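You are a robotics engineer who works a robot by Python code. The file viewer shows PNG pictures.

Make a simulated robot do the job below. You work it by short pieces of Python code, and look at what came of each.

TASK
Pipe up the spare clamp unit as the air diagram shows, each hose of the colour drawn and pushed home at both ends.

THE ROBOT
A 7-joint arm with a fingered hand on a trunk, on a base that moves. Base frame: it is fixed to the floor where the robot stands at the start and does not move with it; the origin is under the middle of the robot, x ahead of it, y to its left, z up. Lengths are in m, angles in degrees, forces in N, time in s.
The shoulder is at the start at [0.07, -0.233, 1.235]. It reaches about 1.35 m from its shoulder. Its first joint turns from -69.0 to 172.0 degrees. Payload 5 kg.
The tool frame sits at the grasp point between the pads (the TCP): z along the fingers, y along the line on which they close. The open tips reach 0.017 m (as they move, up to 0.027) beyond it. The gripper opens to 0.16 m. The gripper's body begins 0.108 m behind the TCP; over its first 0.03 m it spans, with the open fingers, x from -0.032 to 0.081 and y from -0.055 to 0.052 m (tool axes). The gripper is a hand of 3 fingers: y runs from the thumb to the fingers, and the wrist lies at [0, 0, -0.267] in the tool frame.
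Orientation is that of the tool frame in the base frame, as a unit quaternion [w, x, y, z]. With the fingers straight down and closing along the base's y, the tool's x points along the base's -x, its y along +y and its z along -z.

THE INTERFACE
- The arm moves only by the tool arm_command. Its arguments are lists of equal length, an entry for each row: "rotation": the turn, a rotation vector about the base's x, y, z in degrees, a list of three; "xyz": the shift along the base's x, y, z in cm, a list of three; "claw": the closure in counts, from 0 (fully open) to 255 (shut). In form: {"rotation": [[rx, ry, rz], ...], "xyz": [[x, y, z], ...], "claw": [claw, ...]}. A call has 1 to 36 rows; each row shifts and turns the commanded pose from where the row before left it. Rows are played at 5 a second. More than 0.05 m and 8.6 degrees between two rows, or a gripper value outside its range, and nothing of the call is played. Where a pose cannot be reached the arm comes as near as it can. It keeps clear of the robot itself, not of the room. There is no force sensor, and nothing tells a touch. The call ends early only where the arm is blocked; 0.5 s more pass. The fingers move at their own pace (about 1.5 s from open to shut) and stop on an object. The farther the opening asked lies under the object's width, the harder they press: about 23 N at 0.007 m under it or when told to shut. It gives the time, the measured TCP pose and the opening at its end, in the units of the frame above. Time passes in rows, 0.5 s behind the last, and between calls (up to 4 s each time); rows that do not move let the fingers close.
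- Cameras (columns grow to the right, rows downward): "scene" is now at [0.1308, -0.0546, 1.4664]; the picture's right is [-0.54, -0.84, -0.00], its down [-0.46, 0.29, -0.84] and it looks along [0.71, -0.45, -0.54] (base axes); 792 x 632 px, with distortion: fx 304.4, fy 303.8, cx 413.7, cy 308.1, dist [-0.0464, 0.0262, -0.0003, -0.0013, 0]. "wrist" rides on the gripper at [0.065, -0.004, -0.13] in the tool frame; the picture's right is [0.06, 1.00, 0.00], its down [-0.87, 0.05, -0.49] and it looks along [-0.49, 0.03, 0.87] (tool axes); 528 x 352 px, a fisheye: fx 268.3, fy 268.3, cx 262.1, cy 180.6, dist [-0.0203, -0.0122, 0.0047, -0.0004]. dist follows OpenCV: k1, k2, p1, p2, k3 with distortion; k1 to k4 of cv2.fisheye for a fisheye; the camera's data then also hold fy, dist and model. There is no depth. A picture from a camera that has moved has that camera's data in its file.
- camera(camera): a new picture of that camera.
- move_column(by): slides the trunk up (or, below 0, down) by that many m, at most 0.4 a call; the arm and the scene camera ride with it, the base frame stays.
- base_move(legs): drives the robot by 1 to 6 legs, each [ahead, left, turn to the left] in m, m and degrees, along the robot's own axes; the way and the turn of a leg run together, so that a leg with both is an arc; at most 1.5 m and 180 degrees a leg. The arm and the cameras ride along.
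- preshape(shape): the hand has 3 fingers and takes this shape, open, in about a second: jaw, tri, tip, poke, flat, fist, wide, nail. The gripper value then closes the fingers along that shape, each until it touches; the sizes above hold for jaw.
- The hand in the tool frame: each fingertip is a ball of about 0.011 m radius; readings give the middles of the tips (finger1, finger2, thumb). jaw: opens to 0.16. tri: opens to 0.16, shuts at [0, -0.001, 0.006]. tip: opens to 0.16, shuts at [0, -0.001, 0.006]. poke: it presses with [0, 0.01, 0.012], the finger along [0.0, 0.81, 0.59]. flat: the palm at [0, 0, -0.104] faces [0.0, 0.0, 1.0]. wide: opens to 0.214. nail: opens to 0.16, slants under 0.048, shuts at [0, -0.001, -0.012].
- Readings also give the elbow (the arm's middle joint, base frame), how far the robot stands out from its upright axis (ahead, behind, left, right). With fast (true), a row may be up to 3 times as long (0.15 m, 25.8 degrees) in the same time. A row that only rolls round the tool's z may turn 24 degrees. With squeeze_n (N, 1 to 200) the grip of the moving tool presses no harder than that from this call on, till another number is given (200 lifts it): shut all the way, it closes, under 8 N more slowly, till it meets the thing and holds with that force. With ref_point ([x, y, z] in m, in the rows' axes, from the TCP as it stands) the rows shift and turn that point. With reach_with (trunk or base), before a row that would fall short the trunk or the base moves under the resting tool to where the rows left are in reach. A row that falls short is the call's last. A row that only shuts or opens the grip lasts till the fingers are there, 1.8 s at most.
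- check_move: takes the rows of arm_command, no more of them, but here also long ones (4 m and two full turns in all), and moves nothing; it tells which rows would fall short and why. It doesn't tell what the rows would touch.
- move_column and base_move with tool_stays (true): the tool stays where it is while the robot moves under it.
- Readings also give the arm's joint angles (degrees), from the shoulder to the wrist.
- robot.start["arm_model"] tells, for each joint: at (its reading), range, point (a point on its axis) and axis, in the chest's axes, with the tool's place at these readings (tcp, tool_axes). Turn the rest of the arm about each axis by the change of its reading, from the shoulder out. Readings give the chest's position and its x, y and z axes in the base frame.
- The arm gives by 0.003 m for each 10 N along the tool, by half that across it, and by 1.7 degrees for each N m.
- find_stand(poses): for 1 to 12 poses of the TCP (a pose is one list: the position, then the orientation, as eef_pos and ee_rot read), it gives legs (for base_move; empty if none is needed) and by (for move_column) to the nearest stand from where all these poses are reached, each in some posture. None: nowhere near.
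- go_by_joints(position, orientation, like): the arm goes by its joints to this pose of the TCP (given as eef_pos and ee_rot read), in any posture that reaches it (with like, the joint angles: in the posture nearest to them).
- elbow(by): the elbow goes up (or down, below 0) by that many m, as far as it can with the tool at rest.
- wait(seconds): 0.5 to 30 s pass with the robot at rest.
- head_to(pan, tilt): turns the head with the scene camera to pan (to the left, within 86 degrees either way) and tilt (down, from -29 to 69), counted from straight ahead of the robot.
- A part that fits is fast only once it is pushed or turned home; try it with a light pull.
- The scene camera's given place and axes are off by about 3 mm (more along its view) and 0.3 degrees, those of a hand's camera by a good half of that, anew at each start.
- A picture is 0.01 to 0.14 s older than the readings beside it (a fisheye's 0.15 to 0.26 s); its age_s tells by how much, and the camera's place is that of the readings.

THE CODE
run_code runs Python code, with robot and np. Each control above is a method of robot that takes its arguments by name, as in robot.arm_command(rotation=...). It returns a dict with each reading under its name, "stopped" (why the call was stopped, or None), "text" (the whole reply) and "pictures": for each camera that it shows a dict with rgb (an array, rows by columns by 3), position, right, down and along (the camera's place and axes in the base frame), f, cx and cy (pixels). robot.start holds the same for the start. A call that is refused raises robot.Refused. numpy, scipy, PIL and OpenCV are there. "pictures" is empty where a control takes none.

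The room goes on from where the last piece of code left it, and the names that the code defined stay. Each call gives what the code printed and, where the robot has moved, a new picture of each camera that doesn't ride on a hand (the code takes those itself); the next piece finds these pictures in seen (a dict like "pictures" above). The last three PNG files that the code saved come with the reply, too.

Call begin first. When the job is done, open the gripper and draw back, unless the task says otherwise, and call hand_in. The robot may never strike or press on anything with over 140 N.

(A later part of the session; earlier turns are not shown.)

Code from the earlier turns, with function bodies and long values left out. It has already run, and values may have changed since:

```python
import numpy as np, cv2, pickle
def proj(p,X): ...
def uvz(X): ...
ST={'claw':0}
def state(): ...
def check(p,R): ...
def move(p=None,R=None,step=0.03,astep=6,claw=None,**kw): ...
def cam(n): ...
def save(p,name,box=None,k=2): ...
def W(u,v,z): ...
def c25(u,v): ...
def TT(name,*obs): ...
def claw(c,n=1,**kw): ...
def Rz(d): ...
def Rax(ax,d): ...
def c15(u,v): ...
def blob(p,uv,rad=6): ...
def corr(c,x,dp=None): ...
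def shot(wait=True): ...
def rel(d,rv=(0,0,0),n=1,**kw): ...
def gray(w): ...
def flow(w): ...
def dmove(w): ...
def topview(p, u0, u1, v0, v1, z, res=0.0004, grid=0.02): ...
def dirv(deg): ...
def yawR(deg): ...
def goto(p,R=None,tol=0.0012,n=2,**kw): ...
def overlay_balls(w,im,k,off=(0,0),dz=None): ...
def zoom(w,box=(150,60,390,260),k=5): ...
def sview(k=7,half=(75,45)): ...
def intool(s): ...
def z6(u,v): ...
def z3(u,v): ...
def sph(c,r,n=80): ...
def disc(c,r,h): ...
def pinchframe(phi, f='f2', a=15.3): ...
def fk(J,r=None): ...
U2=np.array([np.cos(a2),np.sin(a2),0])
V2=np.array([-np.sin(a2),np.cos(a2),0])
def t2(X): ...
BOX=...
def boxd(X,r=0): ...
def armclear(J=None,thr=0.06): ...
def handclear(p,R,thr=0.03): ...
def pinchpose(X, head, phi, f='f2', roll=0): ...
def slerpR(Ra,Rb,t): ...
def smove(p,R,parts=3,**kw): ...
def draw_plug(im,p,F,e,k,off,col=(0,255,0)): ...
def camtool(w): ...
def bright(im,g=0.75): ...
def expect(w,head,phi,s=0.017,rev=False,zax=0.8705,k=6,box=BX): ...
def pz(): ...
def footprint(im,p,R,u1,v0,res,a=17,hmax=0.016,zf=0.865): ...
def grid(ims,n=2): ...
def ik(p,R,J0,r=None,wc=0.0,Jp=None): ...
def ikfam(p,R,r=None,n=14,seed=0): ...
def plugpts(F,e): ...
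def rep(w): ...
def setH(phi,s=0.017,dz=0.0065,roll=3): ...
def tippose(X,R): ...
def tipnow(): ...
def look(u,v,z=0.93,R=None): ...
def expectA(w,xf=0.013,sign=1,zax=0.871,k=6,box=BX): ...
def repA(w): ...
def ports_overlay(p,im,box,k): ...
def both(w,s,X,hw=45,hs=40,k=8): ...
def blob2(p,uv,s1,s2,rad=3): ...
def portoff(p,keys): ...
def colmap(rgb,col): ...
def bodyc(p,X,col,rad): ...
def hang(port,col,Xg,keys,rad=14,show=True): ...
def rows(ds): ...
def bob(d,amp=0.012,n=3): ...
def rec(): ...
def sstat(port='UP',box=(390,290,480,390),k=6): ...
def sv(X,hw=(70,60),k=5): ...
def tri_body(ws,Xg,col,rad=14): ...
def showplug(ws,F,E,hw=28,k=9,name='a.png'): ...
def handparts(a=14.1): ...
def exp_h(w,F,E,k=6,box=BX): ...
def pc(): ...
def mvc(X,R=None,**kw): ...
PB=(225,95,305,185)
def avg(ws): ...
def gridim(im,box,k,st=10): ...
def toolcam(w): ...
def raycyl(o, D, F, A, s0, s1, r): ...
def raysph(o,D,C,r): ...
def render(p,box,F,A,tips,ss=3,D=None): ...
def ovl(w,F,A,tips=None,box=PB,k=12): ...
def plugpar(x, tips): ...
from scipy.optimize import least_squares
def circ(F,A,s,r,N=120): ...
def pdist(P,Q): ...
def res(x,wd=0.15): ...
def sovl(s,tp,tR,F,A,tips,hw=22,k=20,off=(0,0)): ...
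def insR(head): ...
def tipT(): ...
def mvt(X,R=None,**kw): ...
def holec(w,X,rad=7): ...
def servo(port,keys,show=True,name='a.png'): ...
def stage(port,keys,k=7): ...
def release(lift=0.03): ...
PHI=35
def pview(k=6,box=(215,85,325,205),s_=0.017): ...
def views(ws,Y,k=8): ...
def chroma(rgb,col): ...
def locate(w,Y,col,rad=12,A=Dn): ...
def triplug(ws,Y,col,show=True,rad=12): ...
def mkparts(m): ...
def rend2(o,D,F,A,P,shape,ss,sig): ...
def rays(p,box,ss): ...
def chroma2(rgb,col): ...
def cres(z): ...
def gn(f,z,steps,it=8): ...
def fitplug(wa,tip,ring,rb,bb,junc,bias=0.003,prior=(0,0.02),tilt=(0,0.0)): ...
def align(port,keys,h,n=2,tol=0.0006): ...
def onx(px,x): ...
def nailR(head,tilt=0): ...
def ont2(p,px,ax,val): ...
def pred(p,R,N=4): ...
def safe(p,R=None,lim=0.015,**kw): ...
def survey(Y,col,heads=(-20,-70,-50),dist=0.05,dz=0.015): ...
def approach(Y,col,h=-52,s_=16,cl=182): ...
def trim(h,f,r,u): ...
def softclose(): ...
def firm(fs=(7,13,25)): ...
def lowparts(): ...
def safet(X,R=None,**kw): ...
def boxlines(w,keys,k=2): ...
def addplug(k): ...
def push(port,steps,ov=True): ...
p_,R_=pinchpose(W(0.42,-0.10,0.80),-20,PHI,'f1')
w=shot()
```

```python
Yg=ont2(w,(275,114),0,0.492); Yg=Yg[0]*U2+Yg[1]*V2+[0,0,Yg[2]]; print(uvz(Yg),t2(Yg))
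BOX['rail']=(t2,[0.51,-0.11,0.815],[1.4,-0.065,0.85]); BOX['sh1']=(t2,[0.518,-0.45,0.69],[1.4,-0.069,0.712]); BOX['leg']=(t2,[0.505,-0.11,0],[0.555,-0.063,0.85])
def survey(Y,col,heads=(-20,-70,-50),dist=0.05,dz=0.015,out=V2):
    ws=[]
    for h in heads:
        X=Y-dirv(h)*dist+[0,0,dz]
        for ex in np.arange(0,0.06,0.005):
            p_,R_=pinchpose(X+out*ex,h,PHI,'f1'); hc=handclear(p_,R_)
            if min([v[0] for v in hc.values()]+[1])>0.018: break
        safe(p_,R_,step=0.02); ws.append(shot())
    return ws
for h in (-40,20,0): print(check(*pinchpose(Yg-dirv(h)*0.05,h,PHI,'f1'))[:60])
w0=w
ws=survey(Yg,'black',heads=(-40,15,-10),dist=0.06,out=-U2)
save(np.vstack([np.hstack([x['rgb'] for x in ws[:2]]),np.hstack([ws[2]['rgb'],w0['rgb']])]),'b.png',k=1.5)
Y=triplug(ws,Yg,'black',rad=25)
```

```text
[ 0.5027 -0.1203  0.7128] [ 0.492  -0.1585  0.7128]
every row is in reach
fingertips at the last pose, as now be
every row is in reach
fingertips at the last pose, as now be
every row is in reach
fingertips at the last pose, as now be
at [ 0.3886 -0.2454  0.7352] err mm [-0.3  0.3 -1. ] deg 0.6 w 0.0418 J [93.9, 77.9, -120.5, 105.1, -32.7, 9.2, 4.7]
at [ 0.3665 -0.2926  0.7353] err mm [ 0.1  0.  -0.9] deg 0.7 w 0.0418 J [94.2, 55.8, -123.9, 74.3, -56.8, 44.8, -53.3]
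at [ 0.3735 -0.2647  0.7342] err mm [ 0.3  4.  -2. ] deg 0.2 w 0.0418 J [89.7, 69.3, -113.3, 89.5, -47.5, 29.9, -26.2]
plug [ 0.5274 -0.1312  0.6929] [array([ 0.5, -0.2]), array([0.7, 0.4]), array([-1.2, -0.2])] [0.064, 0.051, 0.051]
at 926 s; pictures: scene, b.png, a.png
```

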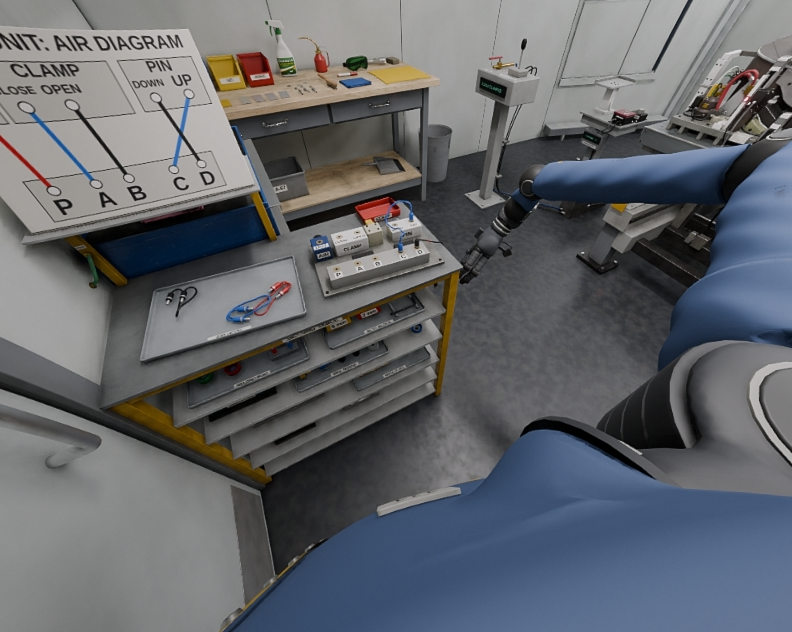

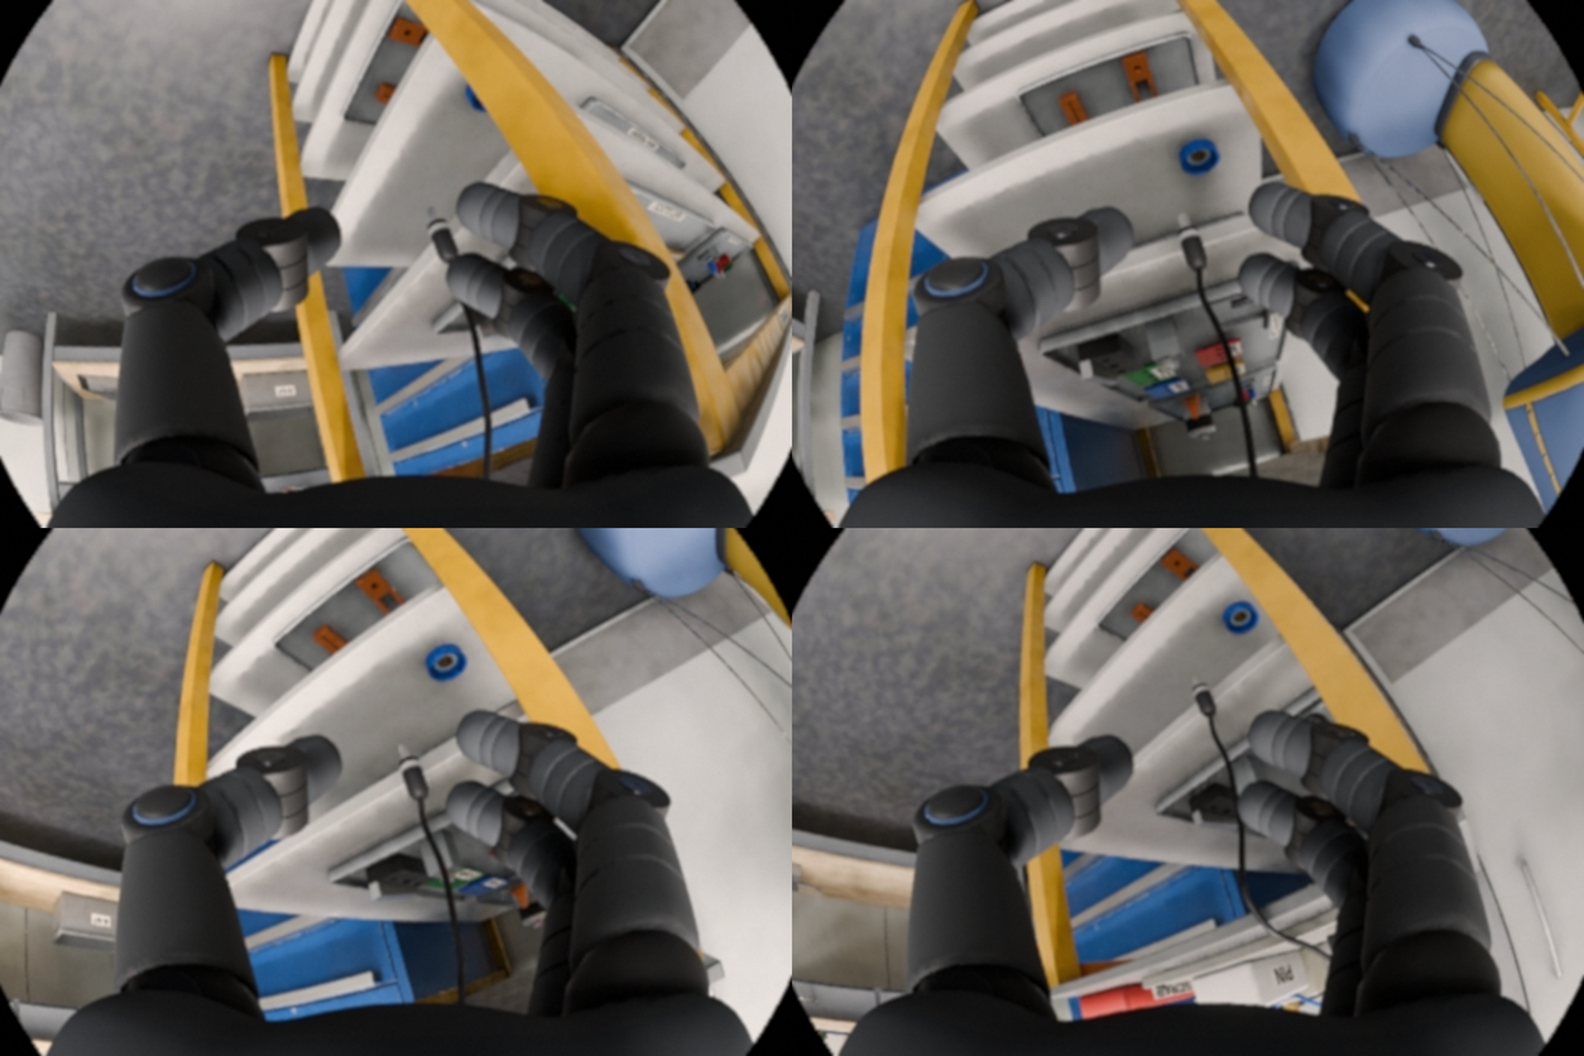

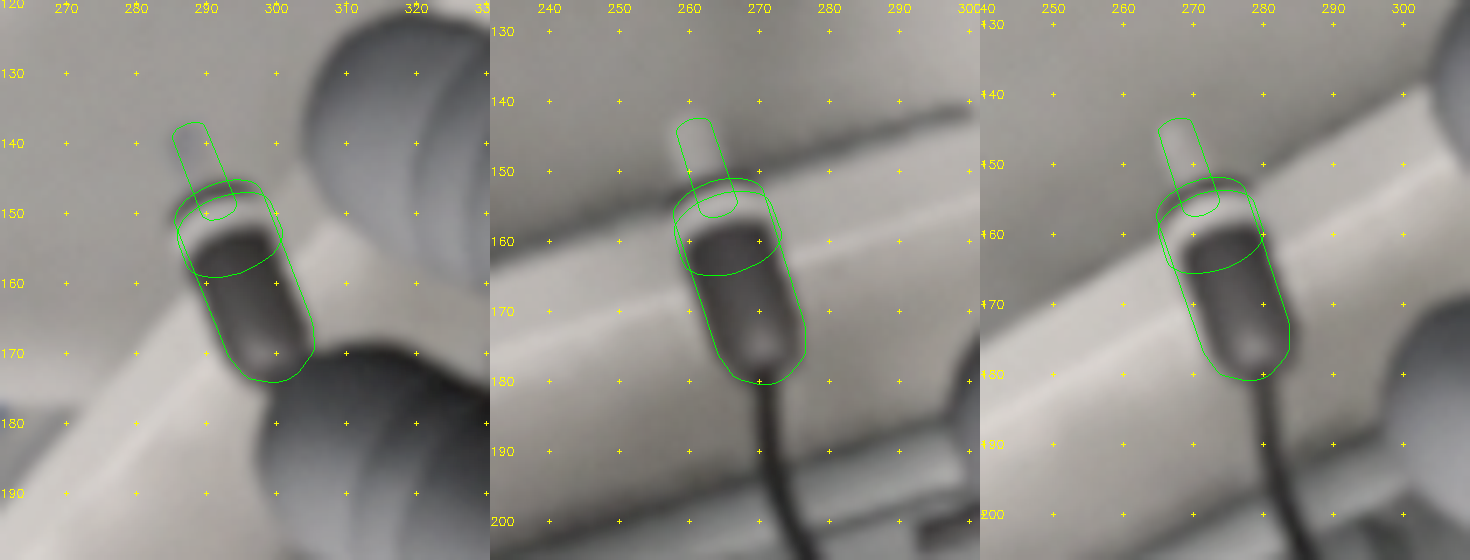

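```python
def fitedge(obs):
    def r(x):
        P=np.array([x[0]*U2+v*V2+[0,0,x[1]] for v in np.linspace(-0.35,-0.05,60)]); return np.concatenate([pdist(pp,proj(w,P)) for w,pp in obs])
    so=least_squares(r,[0.53,0.70]); return so.x.round(4),so.fun.round(1)
print('top',fitedge([(ws[1],[(232,175.5),(295,158)]),(ws[2],[(240,189),(300,152.5)]),(ws[0],[(271,200),(305,155)])]))
print('bottom',fitedge([(ws[1],[(232,163),(297,143.5)]),(ws[2],[(240,177),(300,140.5)]),(ws[0],[(262,200),(288,163)])]))
print(t2(Y))
ims=[]
for w in (w0,ws[1]):
    q=proj(w,Y).astype(int); box=(q[0]-60,q[1]-50,q[0]+60,q[1]+70); ims.append(gridim(bright(zoom(w,box,7)),box,7))
save(np.hstack(ims),'a.png',k=1)
```

```text
top (array([0.5514, 0.6713]), array([1.5, 0.8, 1.3, 0.4, 2.9, 2.5]))
bottom (array([0.5747, 0.6414]), array([1.4, 0.5, 1.5, 0.8, 2.4, 2.4]))
[ 0.5157 -0.1713  0.6929]
at 926 s; pictures: a.png
```

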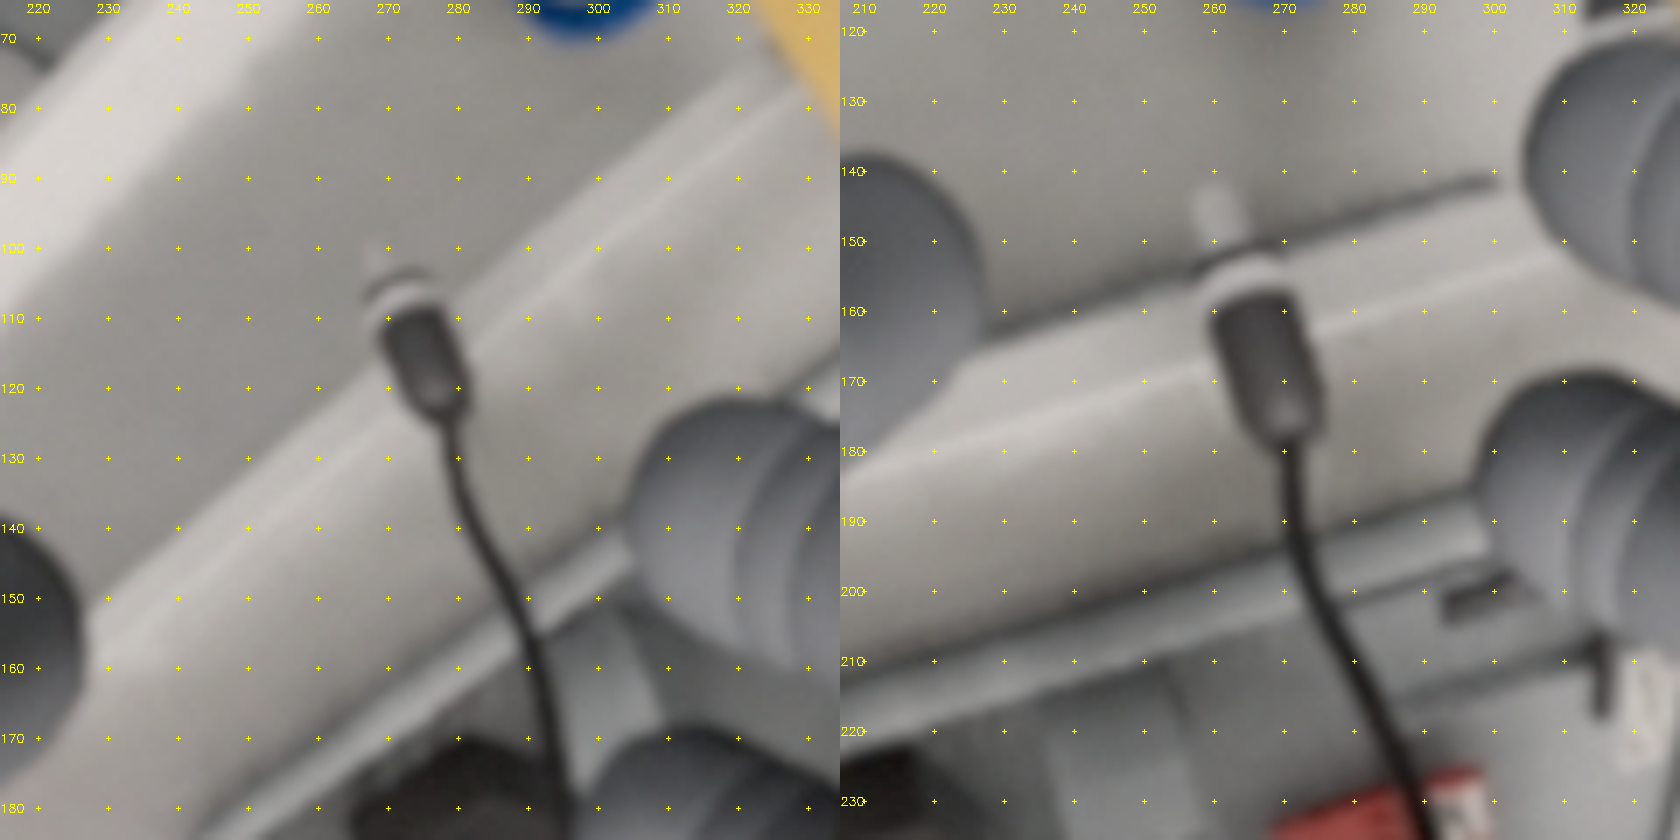

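```python
print('top',fitedge([(w0,[(232,156),(260,132),(300,101),(327,79)]),(ws[1],[(215,181),(250,171),(300,154)]),(ws[2],[(240,189),(300,152.5)])]))
print('bottom',fitedge([(w0,[(230,149),(260,124),(300,91),(320,75)]),(ws[1],[(230,165),(250,159),(297,144)]),(ws[2],[(240,177),(300,140.5)])]))
```

```text
top (array([0.5348, 0.6805]), array([0.6, 0.8, 0.7, 0.3, 1. , 0.1, 1.2, 2. , 0.4]))
bottom (array([0.537 , 0.6664]), array([1. , 0.1, 0.2, 0.4, 0.9, 0.5, 0.8, 1.6, 0.9]))
at 926 s; pictures: none, as the robot has not moved
```

```python
BOX['sh1']=(t2,[0.533,-0.45,0.665],[1.4,-0.069,0.683]); BOX['tray1']=(t2,[0.565,-0.35,0.68],[0.9,-0.10,0.70])
def hclear(p,R,a=14.1,thr=0.03):
    H=handparts(a); out={}
    for nm,v in H.items():
        for k,d in boxd(p+v@R.T).items():
            if d<thr and d<out.get(k,(9,))[0]: out[k]=(round(d*1000),nm)
    return out
for h in (-40,-30,-20,-10,0,10,20):
    p_,R_=pinchpose(Y+[0,0,0.003],h,PHI,'f1'); print(h,hclear(p_,R_),'| open',hclear(p_,R_,31))
```

```text
-40 {'sh1': (26, 'tnail'), 'tray1': (26, 'f2dj'), 'leg': (0, 'f1b'), 'rail': (22, 'f2prox'), 'table': (14, 'box')} | open {'sh1': (19, 'f2nail'), 'tray1': (22, 'f2dj'), 'leg': (0, 'f1mj'), 'rail': (21, 'f2prox'), 'table': (14, 'box')}
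-30 {'sh1': (22, 'tnail'), 'leg': (0, 'f1mj'), 'tray1': (27, 'f2dj'), 'rail': (22, 'f2prox'), 'table': (15, 'box')} | open {'sh1': (19, 'f2nail'), 'leg': (0, 'f1mj'), 'tray1': (23, 'f2dj'), 'rail': (21, 'f2prox'), 'table': (15, 'box')}
-20 {'sh1': (18, 'tnail'), 'leg': (0, 'f1mj'), 'tray1': (29, 'f2dj'), 'rail': (24, 'f2prox'), 'table': (15, 'box')} | open {'sh1': (29, 'tnail'), 'leg': (0, 'f1mj'), 'tray1': (25, 'f2dj'), 'rail': (22, 'f2prox'), 'table': (15, 'box')}
-10 {'sh1': (14, 'tnail'), 'leg': (0, 'f1mj'), 'tray1': (19, 'f2nail'), 'rail': (27, 'f2prox'), 'table': (13, 'box')} | open {'sh1': (23, 'tnail'), 'leg': (0, 'f1mj'), 'tray1': (28, 'f2dj'), 'rail': (25, 'f2prox'), 'table': (13, 'box')}
0 {'sh1': (10, 'tnail'), 'leg': (19, 'f2prox'), 'tray1': (17, 'f2nail'), 'table': (11, 'box')} | open {'sh1': (16, 'tnail'), 'leg': (0, 'f1mj'), 'tray1': (12, 'f2nail'), 'table': (11, 'box'), 'rail': (29, 'f2prox')}
10 {'sh1': (29, 'tdj'), 'leg': (20, 'f2prox'), 'tray1': (17, 'f2nail'), 'table': (8, 'box')} | open {'sh1': (28, 'tdj'), 'leg': (13, 'f2prox'), 'tray1': (14, 'f2nail'), 'table': (8, 'box')}
20 {'sh1': (26, 'tdj'), 'leg': (22, 'f2prox'), 'tray1': (18, 'f2nail'), 'table': (4, 'box')} | open {'sh1': (23, 'tdj'), 'leg': (15, 'f2prox'), 'tray1': (17, 'f2nail'), 'table': (4, 'box')}
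at 926 s; pictures: none, as the robot has not moved
```

```python
save(boxlines(ws[1],['table','sh1','leg','tray1']),'a.png',k=1); save(boxlines(ws[2],['table','sh1','leg','tray1']),'b.png',k=1)
for ph in (40,45):
  for h in (5,12,20):
    p_,R_=pinchpose(Y+[0,0,0.003],h,ph,'f1'); print(ph,h,hclear(p_,R_),'| open',hclear(p_,R_,31), check(p_,R_)[:22])
```

```text
40 5 {'sh1': (8, 'tnail'), 'leg': (19, 'f2prox'), 'tray1': (18, 'f2nail'), 'table': (23, 'box')} | open {'sh1': (12, 'tnail'), 'leg': (0, 'f1mj'), 'tray1': (16, 'f2nail'), 'table': (23, 'box')} every row is in reach

40 12 {'sh1': (29, 'tdj'), 'leg': (22, 'f2prox'), 'tray1': (18, 'f2nail'), 'table': (21, 'box')} | open {'sh1': (27, 'tdj'), 'leg': (15, 'f2prox'), 'tray1': (18, 'f2nail'), 'table': (21, 'box')} every row is in reach

40 20 {'sh1': (26, 'tdj'), 'leg': (24, 'f2prox'), 'tray1': (19, 'f2nail'), 'table': (17, 'box')} | open {'sh1': (22, 'tdj'), 'leg': (17, 'f2prox'), 'tray1': (20, 'f2nail'), 'table': (17, 'box')} every row is in reach

45 5 {'sh1': (8, 'tnail'), 'leg': (21, 'f2prox'), 'tray1': (20, 'f2nail')} | open {'sh1': (11, 'tnail'), 'leg': (14, 'f2prox'), 'tray1': (19, 'f2nail')} every row is in reach

45 12 {'sh1': (29, 'tdj'), 'leg': (24, 'f2prox'), 'tray1': (20, 'f2nail')} | open {'sh1': (27, 'tdj'), 'leg': (16, 'f2prox'), 'tray1': (21, 'f2nail')} every row is in reach

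45 20 {'sh1': (26, 'tdj'), 'leg': (28, 'f2prox'), 'tray1': (21, 'f2nail')} | open {'sh1': (22, 'tdj'), 'leg': (21, 'f2prox'), 'tray1': (23, 'f2nail')} every row is in reach
at 926 s; pictures: scene, a.png, b.png
```

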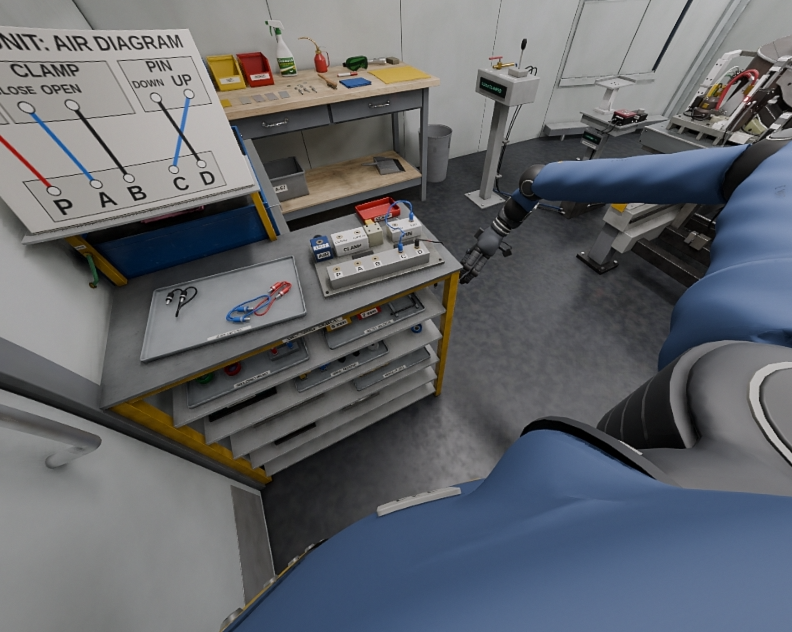

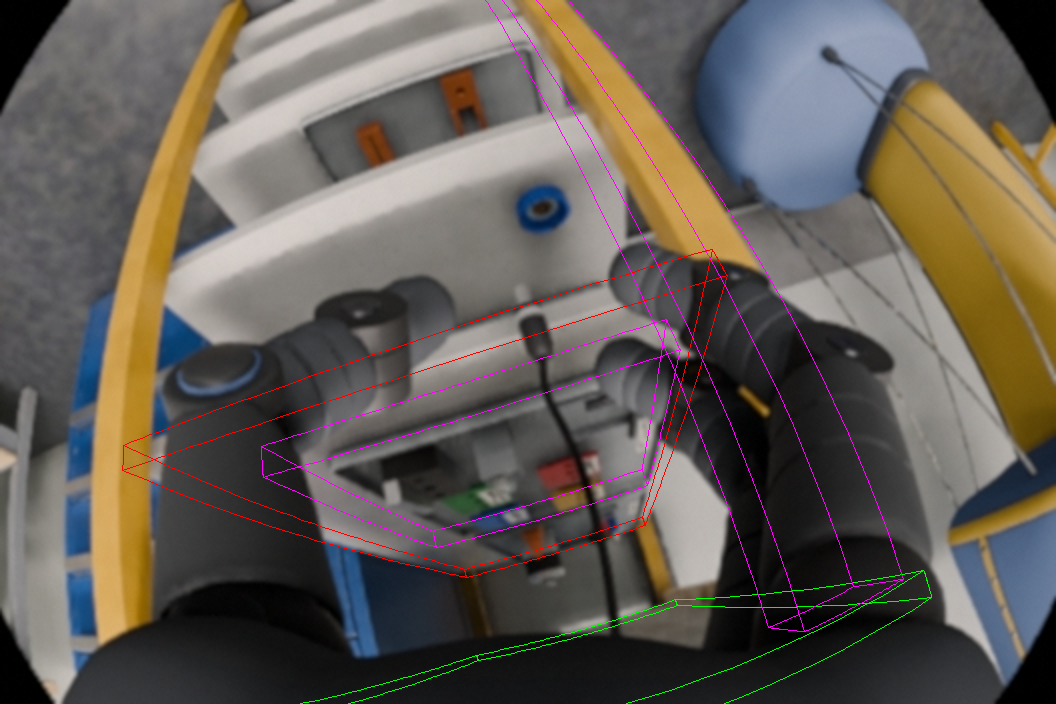

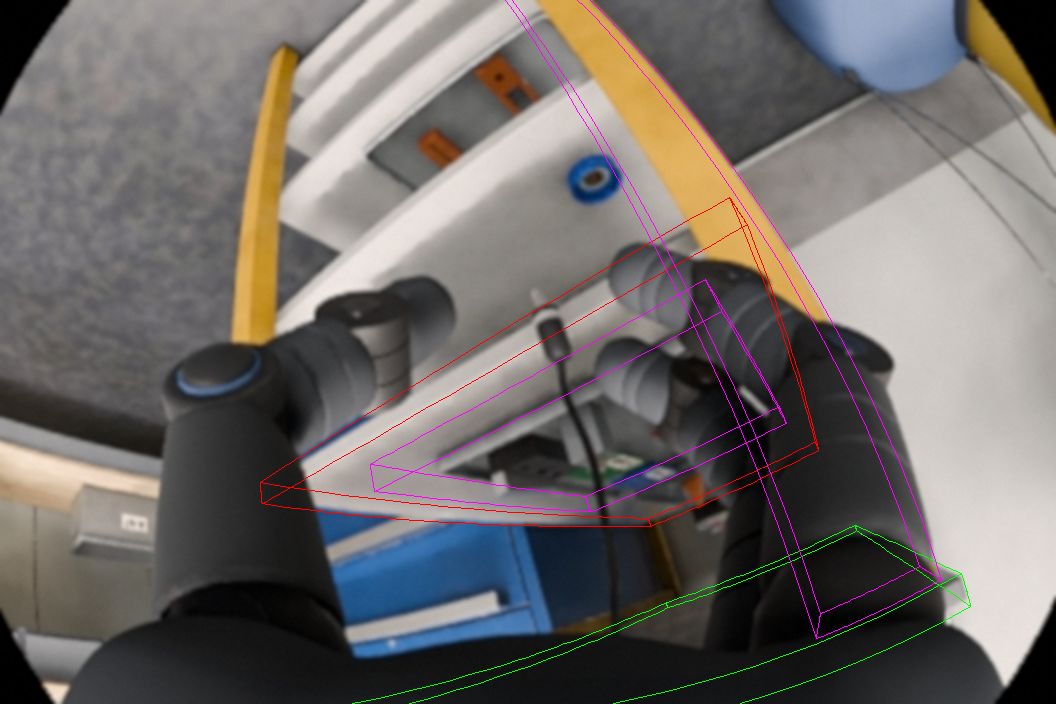

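```python
BOX['leg']=(t2,[0.505,-0.098,0],[0.540,-0.063,0.85]); BOX['rail']=(t2,[0.51,-0.098,0.815],[1.4,-0.065,0.85])
def hclear(p,R,a=14.1,thr=0.02):
    H=handparts(a); out={}
    for nm,v in H.items():
        for k,d in boxd(p+v@R.T).items():
            if d<thr and d*1000<out.get(k,(999,))[0]: out[k]=(round(d*1000,1),nm)
    return out
for ph in (35,40):
  for h in (0,10,20,30):
    p_,R_=pinchpose(Y+[0,0,0.003],h,ph,'f1'); print(ph,h,hclear(p_,R_),'| open',hclear(p_,R_,31), check(p_,R_)[:22])
save(boxlines(ws[2],['leg']),'a.png',k=1)
```

```text
35 0 {'sh1': (7.6, 'f1nail'), 'leg': (12.1, 'f1mj'), 'tray1': (17.4, 'f2nail'), 'table': (11.1, 'box')} | open {'sh1': (7.4, 'f1nail'), 'leg': (2.5, 'f1mj'), 'tray1': (12.4, 'f2nail'), 'table': (11.1, 'box')} every row is in reach

35 10 {'sh1': (6.1, 'tnail'), 'tray1': (17.1, 'f2nail'), 'table': (7.9, 'box')} | open {'sh1': (10.0, 'tnail'), 'leg': (10.8, 'f1mj'), 'tray1': (14.2, 'f2nail'), 'table': (7.9, 'box')} every row is in reach

35 20 {'sh1': (3.7, 'tnail'), 'tray1': (17.7, 'f2nail'), 'table': (4.0, 'box')} | open {'sh1': (3.7, 'tnail'), 'leg': (16.0, 'f1dj'), 'tray1': (17.3, 'f2nail'), 'table': (4.0, 'box')} every row is in reach

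35 30 {'sh1': (3.3, 'tnail'), 'tray1': (19.4, 'f2nail'), 'table': (0.0, 'box')} | open {'sh1': (0.0, 'tnail'), 'table': (0.0, 'box')} every row is in reach

40 0 {'sh1': (7.8, 'f1nail'), 'leg': (14.1, 'f1mj'), 'tray1': (18.7, 'f2nail')} | open {'sh1': (7.4, 'f1nail'), 'leg': (4.8, 'f1mj'), 'tray1': (15.4, 'f2nail')} every row is in reach

40 10 {'sh1': (6.1, 'tnail'), 'tray1': (18.4, 'f2nail')} | open {'sh1': (8.7, 'tnail'), 'leg': (13.3, 'f1dj'), 'tray1': (17.1, 'f2nail')} every row is in reach

40 20 {'sh1': (4.3, 'tnail'), 'tray1': (19.0, 'f2nail'), 'table': (17.1, 'box')} | open {'sh1': (2.5, 'tnail'), 'leg': (17.0, 'f1dj'), 'tray1': (19.9, 'f2nail'), 'table': (17.1, 'box')} every row is in reach

40 30 {'sh1': (4.2, 'tnail'), 'table': (11.6, 'box')} | open {'sh1': (0.0, 'tnail'), 'table': (11.6, 'box')} every row is in reach
at 926 s; pictures: scene, a.png
```

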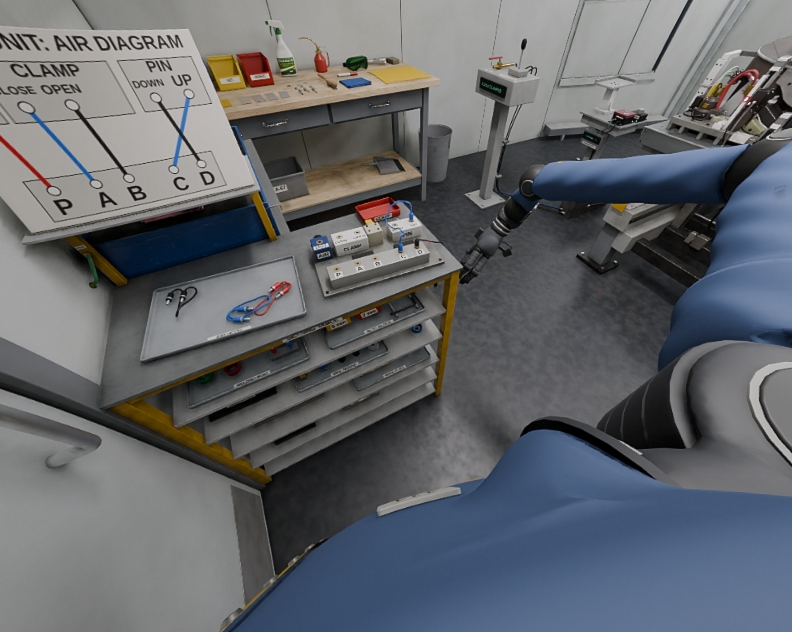

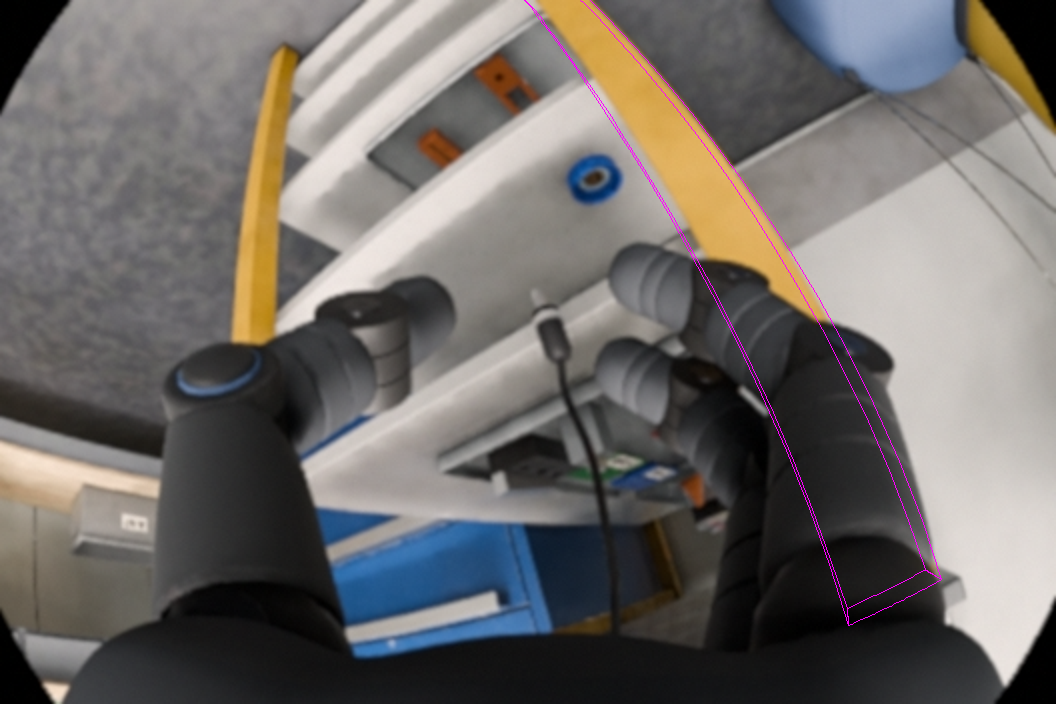

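```python
PHI=40; c,e,l,n=pinchframe(PHI,'f1')
safe(*pinchpose(Y-dirv(8)*0.07+[0,0,0.01],8,PHI,'f1'),step=0.02)
Xp=approach(Y,'black',h=8,cl=188)
```

```text
at [ 0.3767 -0.303   0.7115] err mm [ 1.  -0.7  0. ] deg 0.3 w 0.0418 J [88.5, 57.4, -118.7, 73.3, -52.0, 46.6, -46.9]
claw 188 w 0.0418 [[0.0152, 0.0319, 0.0057], [-0.0156, 0.0327, 0.0071], [0.0003, -0.0332, 0.0051]]
at [ 0.4046 -0.3112  0.7049] err mm [-0.3 -1.9  0.4] deg 0.2 w 0.0418 J [86.5, 57.5, -115.5, 76.1, -51.5, 43.4, -44.4]
at [ 0.4321 -0.314   0.7029] err mm [-0.   1.9 -1.6] deg 0.4 w 0.0418 J [85.8, 57.5, -114.1, 79.0, -50.9, 41.2, -42.4]
pinch at [ 0.5169 -0.1313  0.695 ]
img off [1.1 0.6] 0.054 target-pinch (fwd,right,up) [10.4 -1.4  0.9]
at [ 0.4451 -0.3182  0.7058] err mm [1.3 0.5 1.3] deg 0.1 w 0.0418 J [85.4, 57.6, -113.1, 80.4, -50.4, 40.0, -40.6]
pinch at [ 0.5281 -0.1327  0.6969]
img off [-2.5 -0.7] 0.055 target-pinch (fwd,right,up) [-0.6  1.6 -1. ]
at 932 s; pictures: scene, a.png
```

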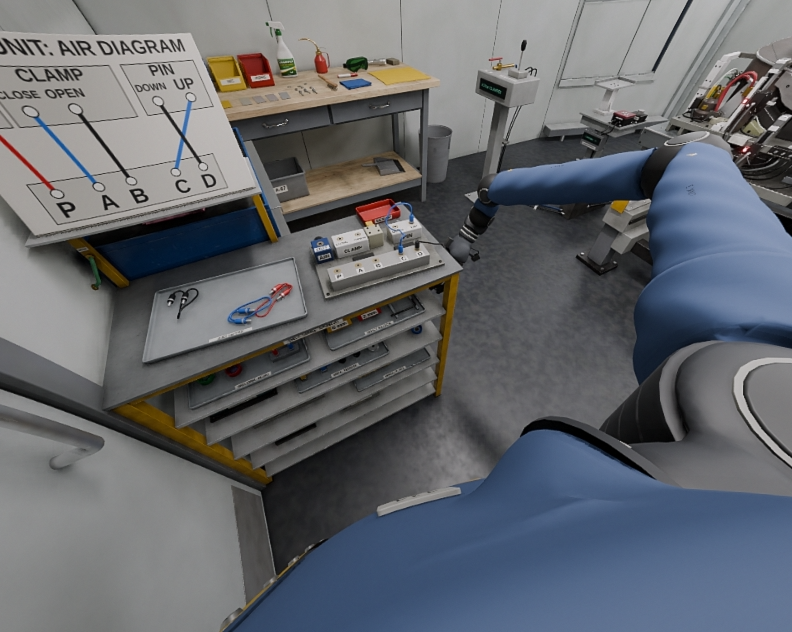

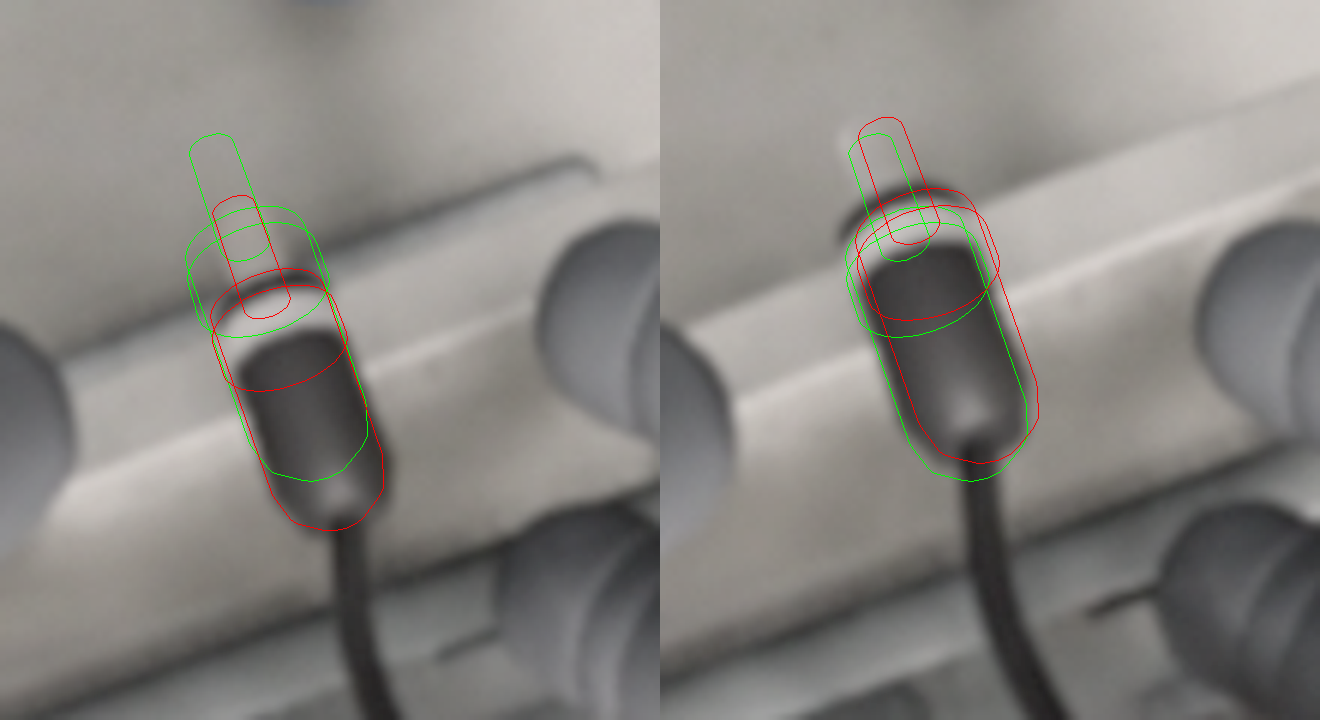

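```python
trim(8,-1.0,-0.3,-1.5)
softclose()
```

```text
claw 222 w 0.0219 [[0.0145, 0.0207, 0.0063], [-0.0149, 0.0208, 0.0054], [0.0, -0.0218, 0.0048]]
pinch at [ 0.5284 -0.1334  0.6952]
claw 255 w 0.0033 [[0.0151, 0.0126, 0.007], [-0.015, 0.0083, 0.0059], [-0.0007, -0.0152, 0.0052]]
pinch at [ 0.5284 -0.1334  0.6952]
gap 0.03202686372406764
at 937 s; pictures: scene, a.png
```

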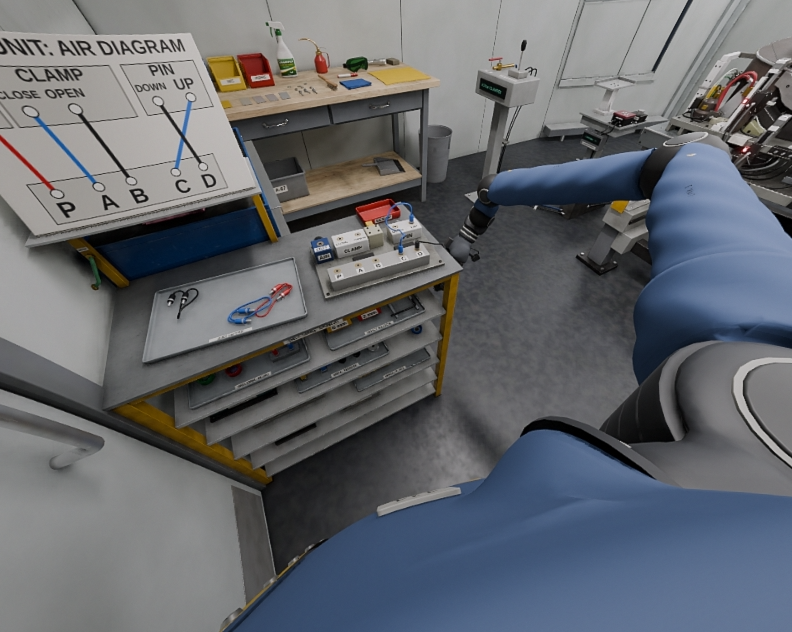

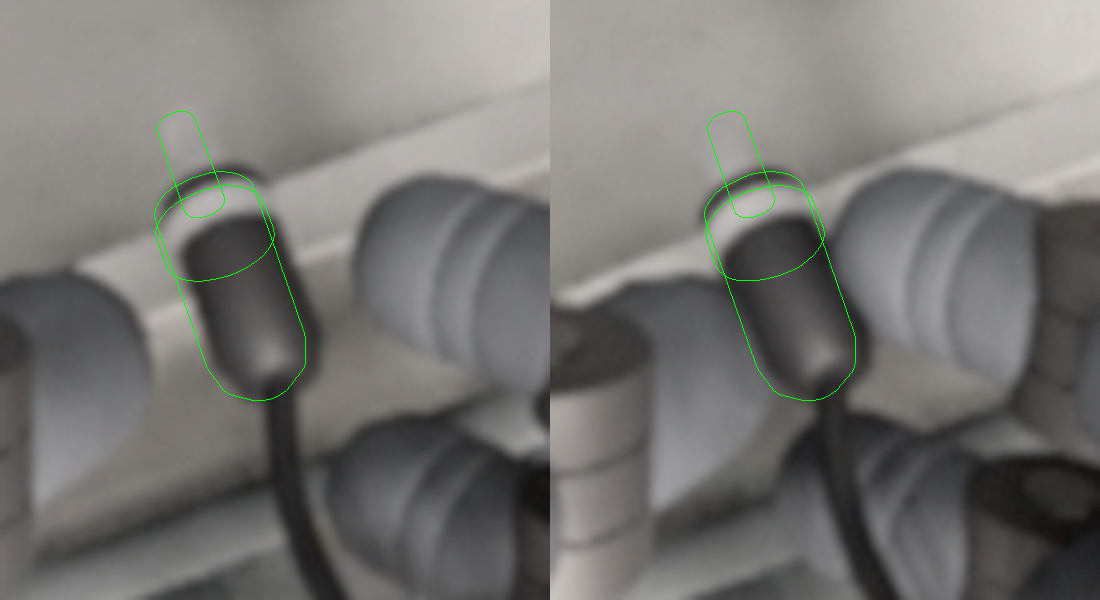

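```python
firm()
X=pc(); mvc(X-U2*0.04+[0,0,0.005],step=0.01); mvc(X-U2*0.08+[0,0,0.04],step=0.012)
for Xn in (W(0.445,-0.135,0.88),W(0.47,-0.135,0.98)):
    safe(Xn-ST['R']@c,step=0.015)
w=shot(); save(w,'b.png',k=2); print(ST['r']['fingertips'])
```

```text
claw 255 w 0.0032 [[0.0151, 0.0126, 0.007], [-0.0144, 0.0061, 0.0042], [-0.0003, -0.0145, 0.0038]]
pinch at [ 0.5284 -0.1334  0.6952]
gap 0.03133384751351164
claw 255 w 0.0024 [[0.0151, 0.0126, 0.007], [-0.0146, 0.0024, 0.0032], [0.0, -0.0124, 0.0039]]
pinch at [ 0.5284 -0.1334  0.6952]
gap 0.029370393255794176
claw 255 w 0.0013 [[0.0151, 0.0126, 0.007], [-0.0154, 0.0, 0.0017], [0.0003, -0.0114, 0.004]]
pinch at [ 0.5284 -0.1334  0.6952]
gap 0.028355599094358773
at [ 0.4058 -0.3065  0.7101] err mm [1.  1.  0.1] deg 0.3 w 0.0014 J [86.4, 58.1, -114.6, 76.8, -52.6, 43.1, -44.8]
at [ 0.3669 -0.2978  0.7458] err mm [ 0.4 -2.   0.8] deg 0.0 w 0.0014 J [90.1, 59.0, -116.4, 74.0, -57.2, 46.3, -48.9]
at [ 0.3648 -0.291   0.8888] err mm [-0.9  1.   0.2] deg 0.1 w 0.0014 J [101.2, 62.6, -114.3, 79.4, -69.3, 46.9, -48.9]
at [ 0.3879 -0.3038  0.9876] err mm [-1.1 -2.6 -1. ] deg 0.2 w 0.0014 J [110.9, 62.0, -115.5, 82.8, -74.1, 49.2, -44.6]
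[[0.0151, 0.0126, 0.007], [-0.0154, 0.0, 0.0017], [0.0007, -0.0114, 0.0028]]
at 948 s; pictures: scene, a.png, b.png
```

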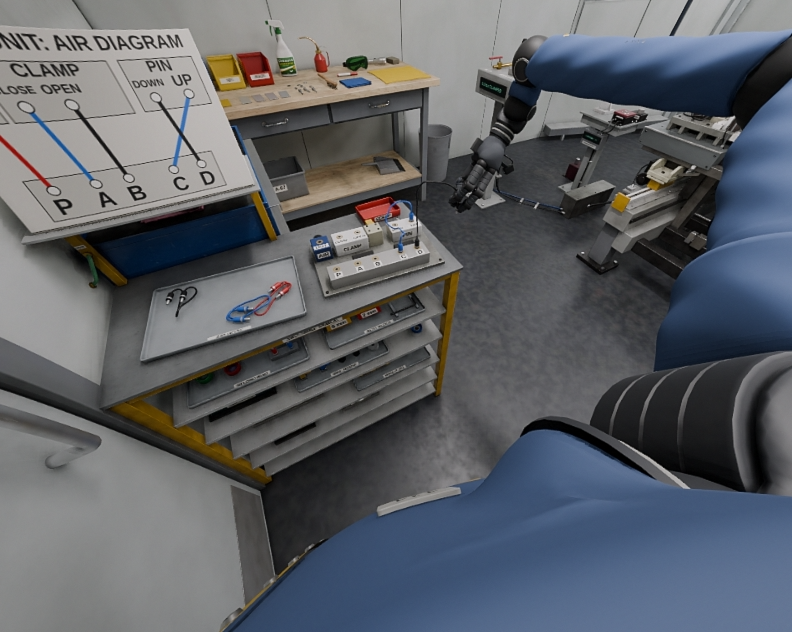

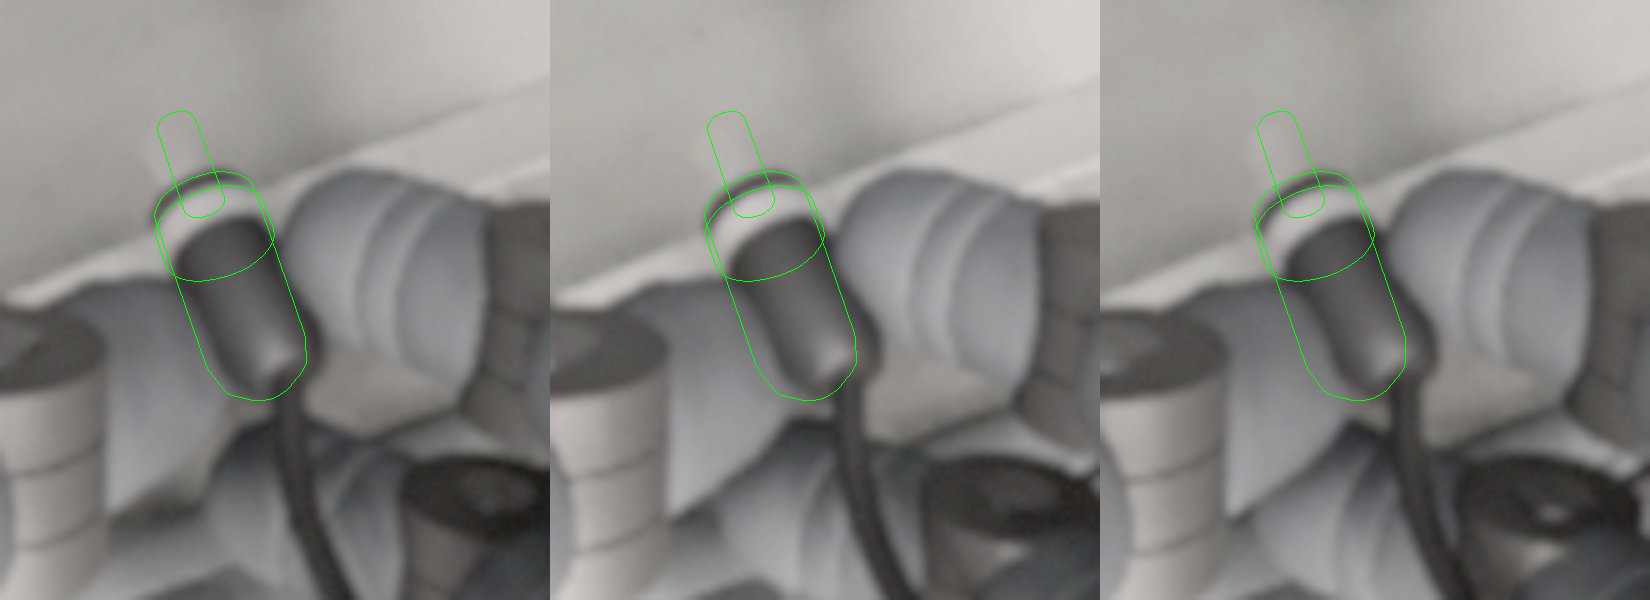

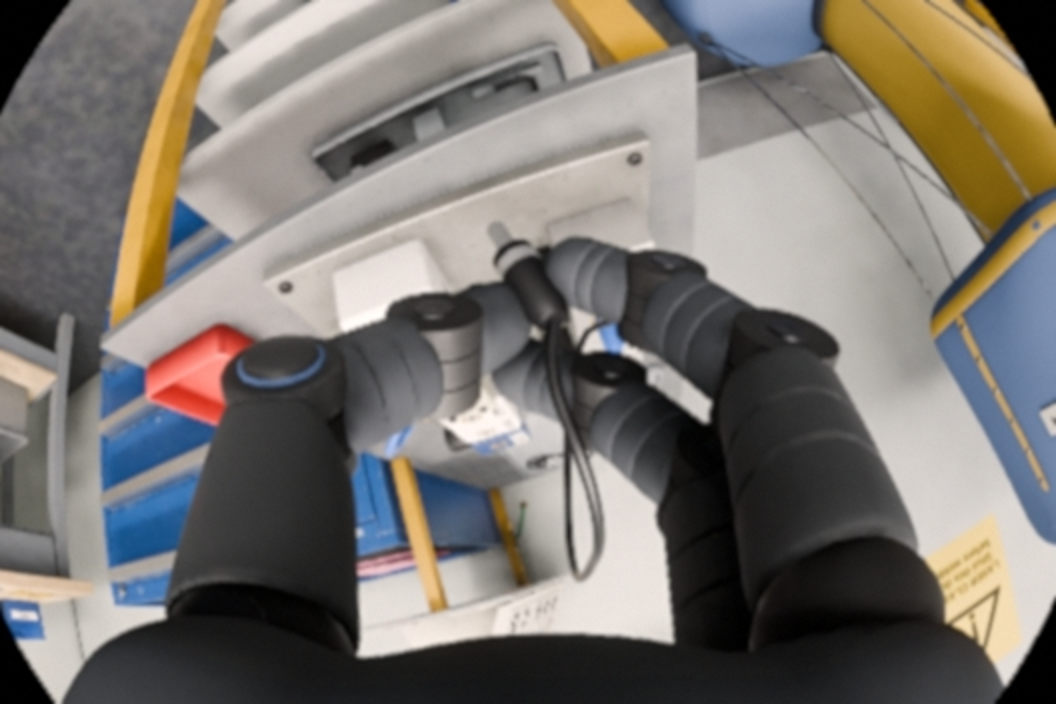

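```python
wa=avg([w,shot(False),shot(False)]); sA=cam('scene')
save(gridim(bright(zoom(wa,PB,12),0.6),PB,12),'a.png',k=1)
q=proj(sA,W(0.6,-0.16,0.95)).astype(int); save(bright(zoom(sA,(q[0]-50,q[1]-50,q[0]+70,q[1]+50),8)),'b.png',k=1)
```

```text
at 948 s; pictures: a.png, b.png
```

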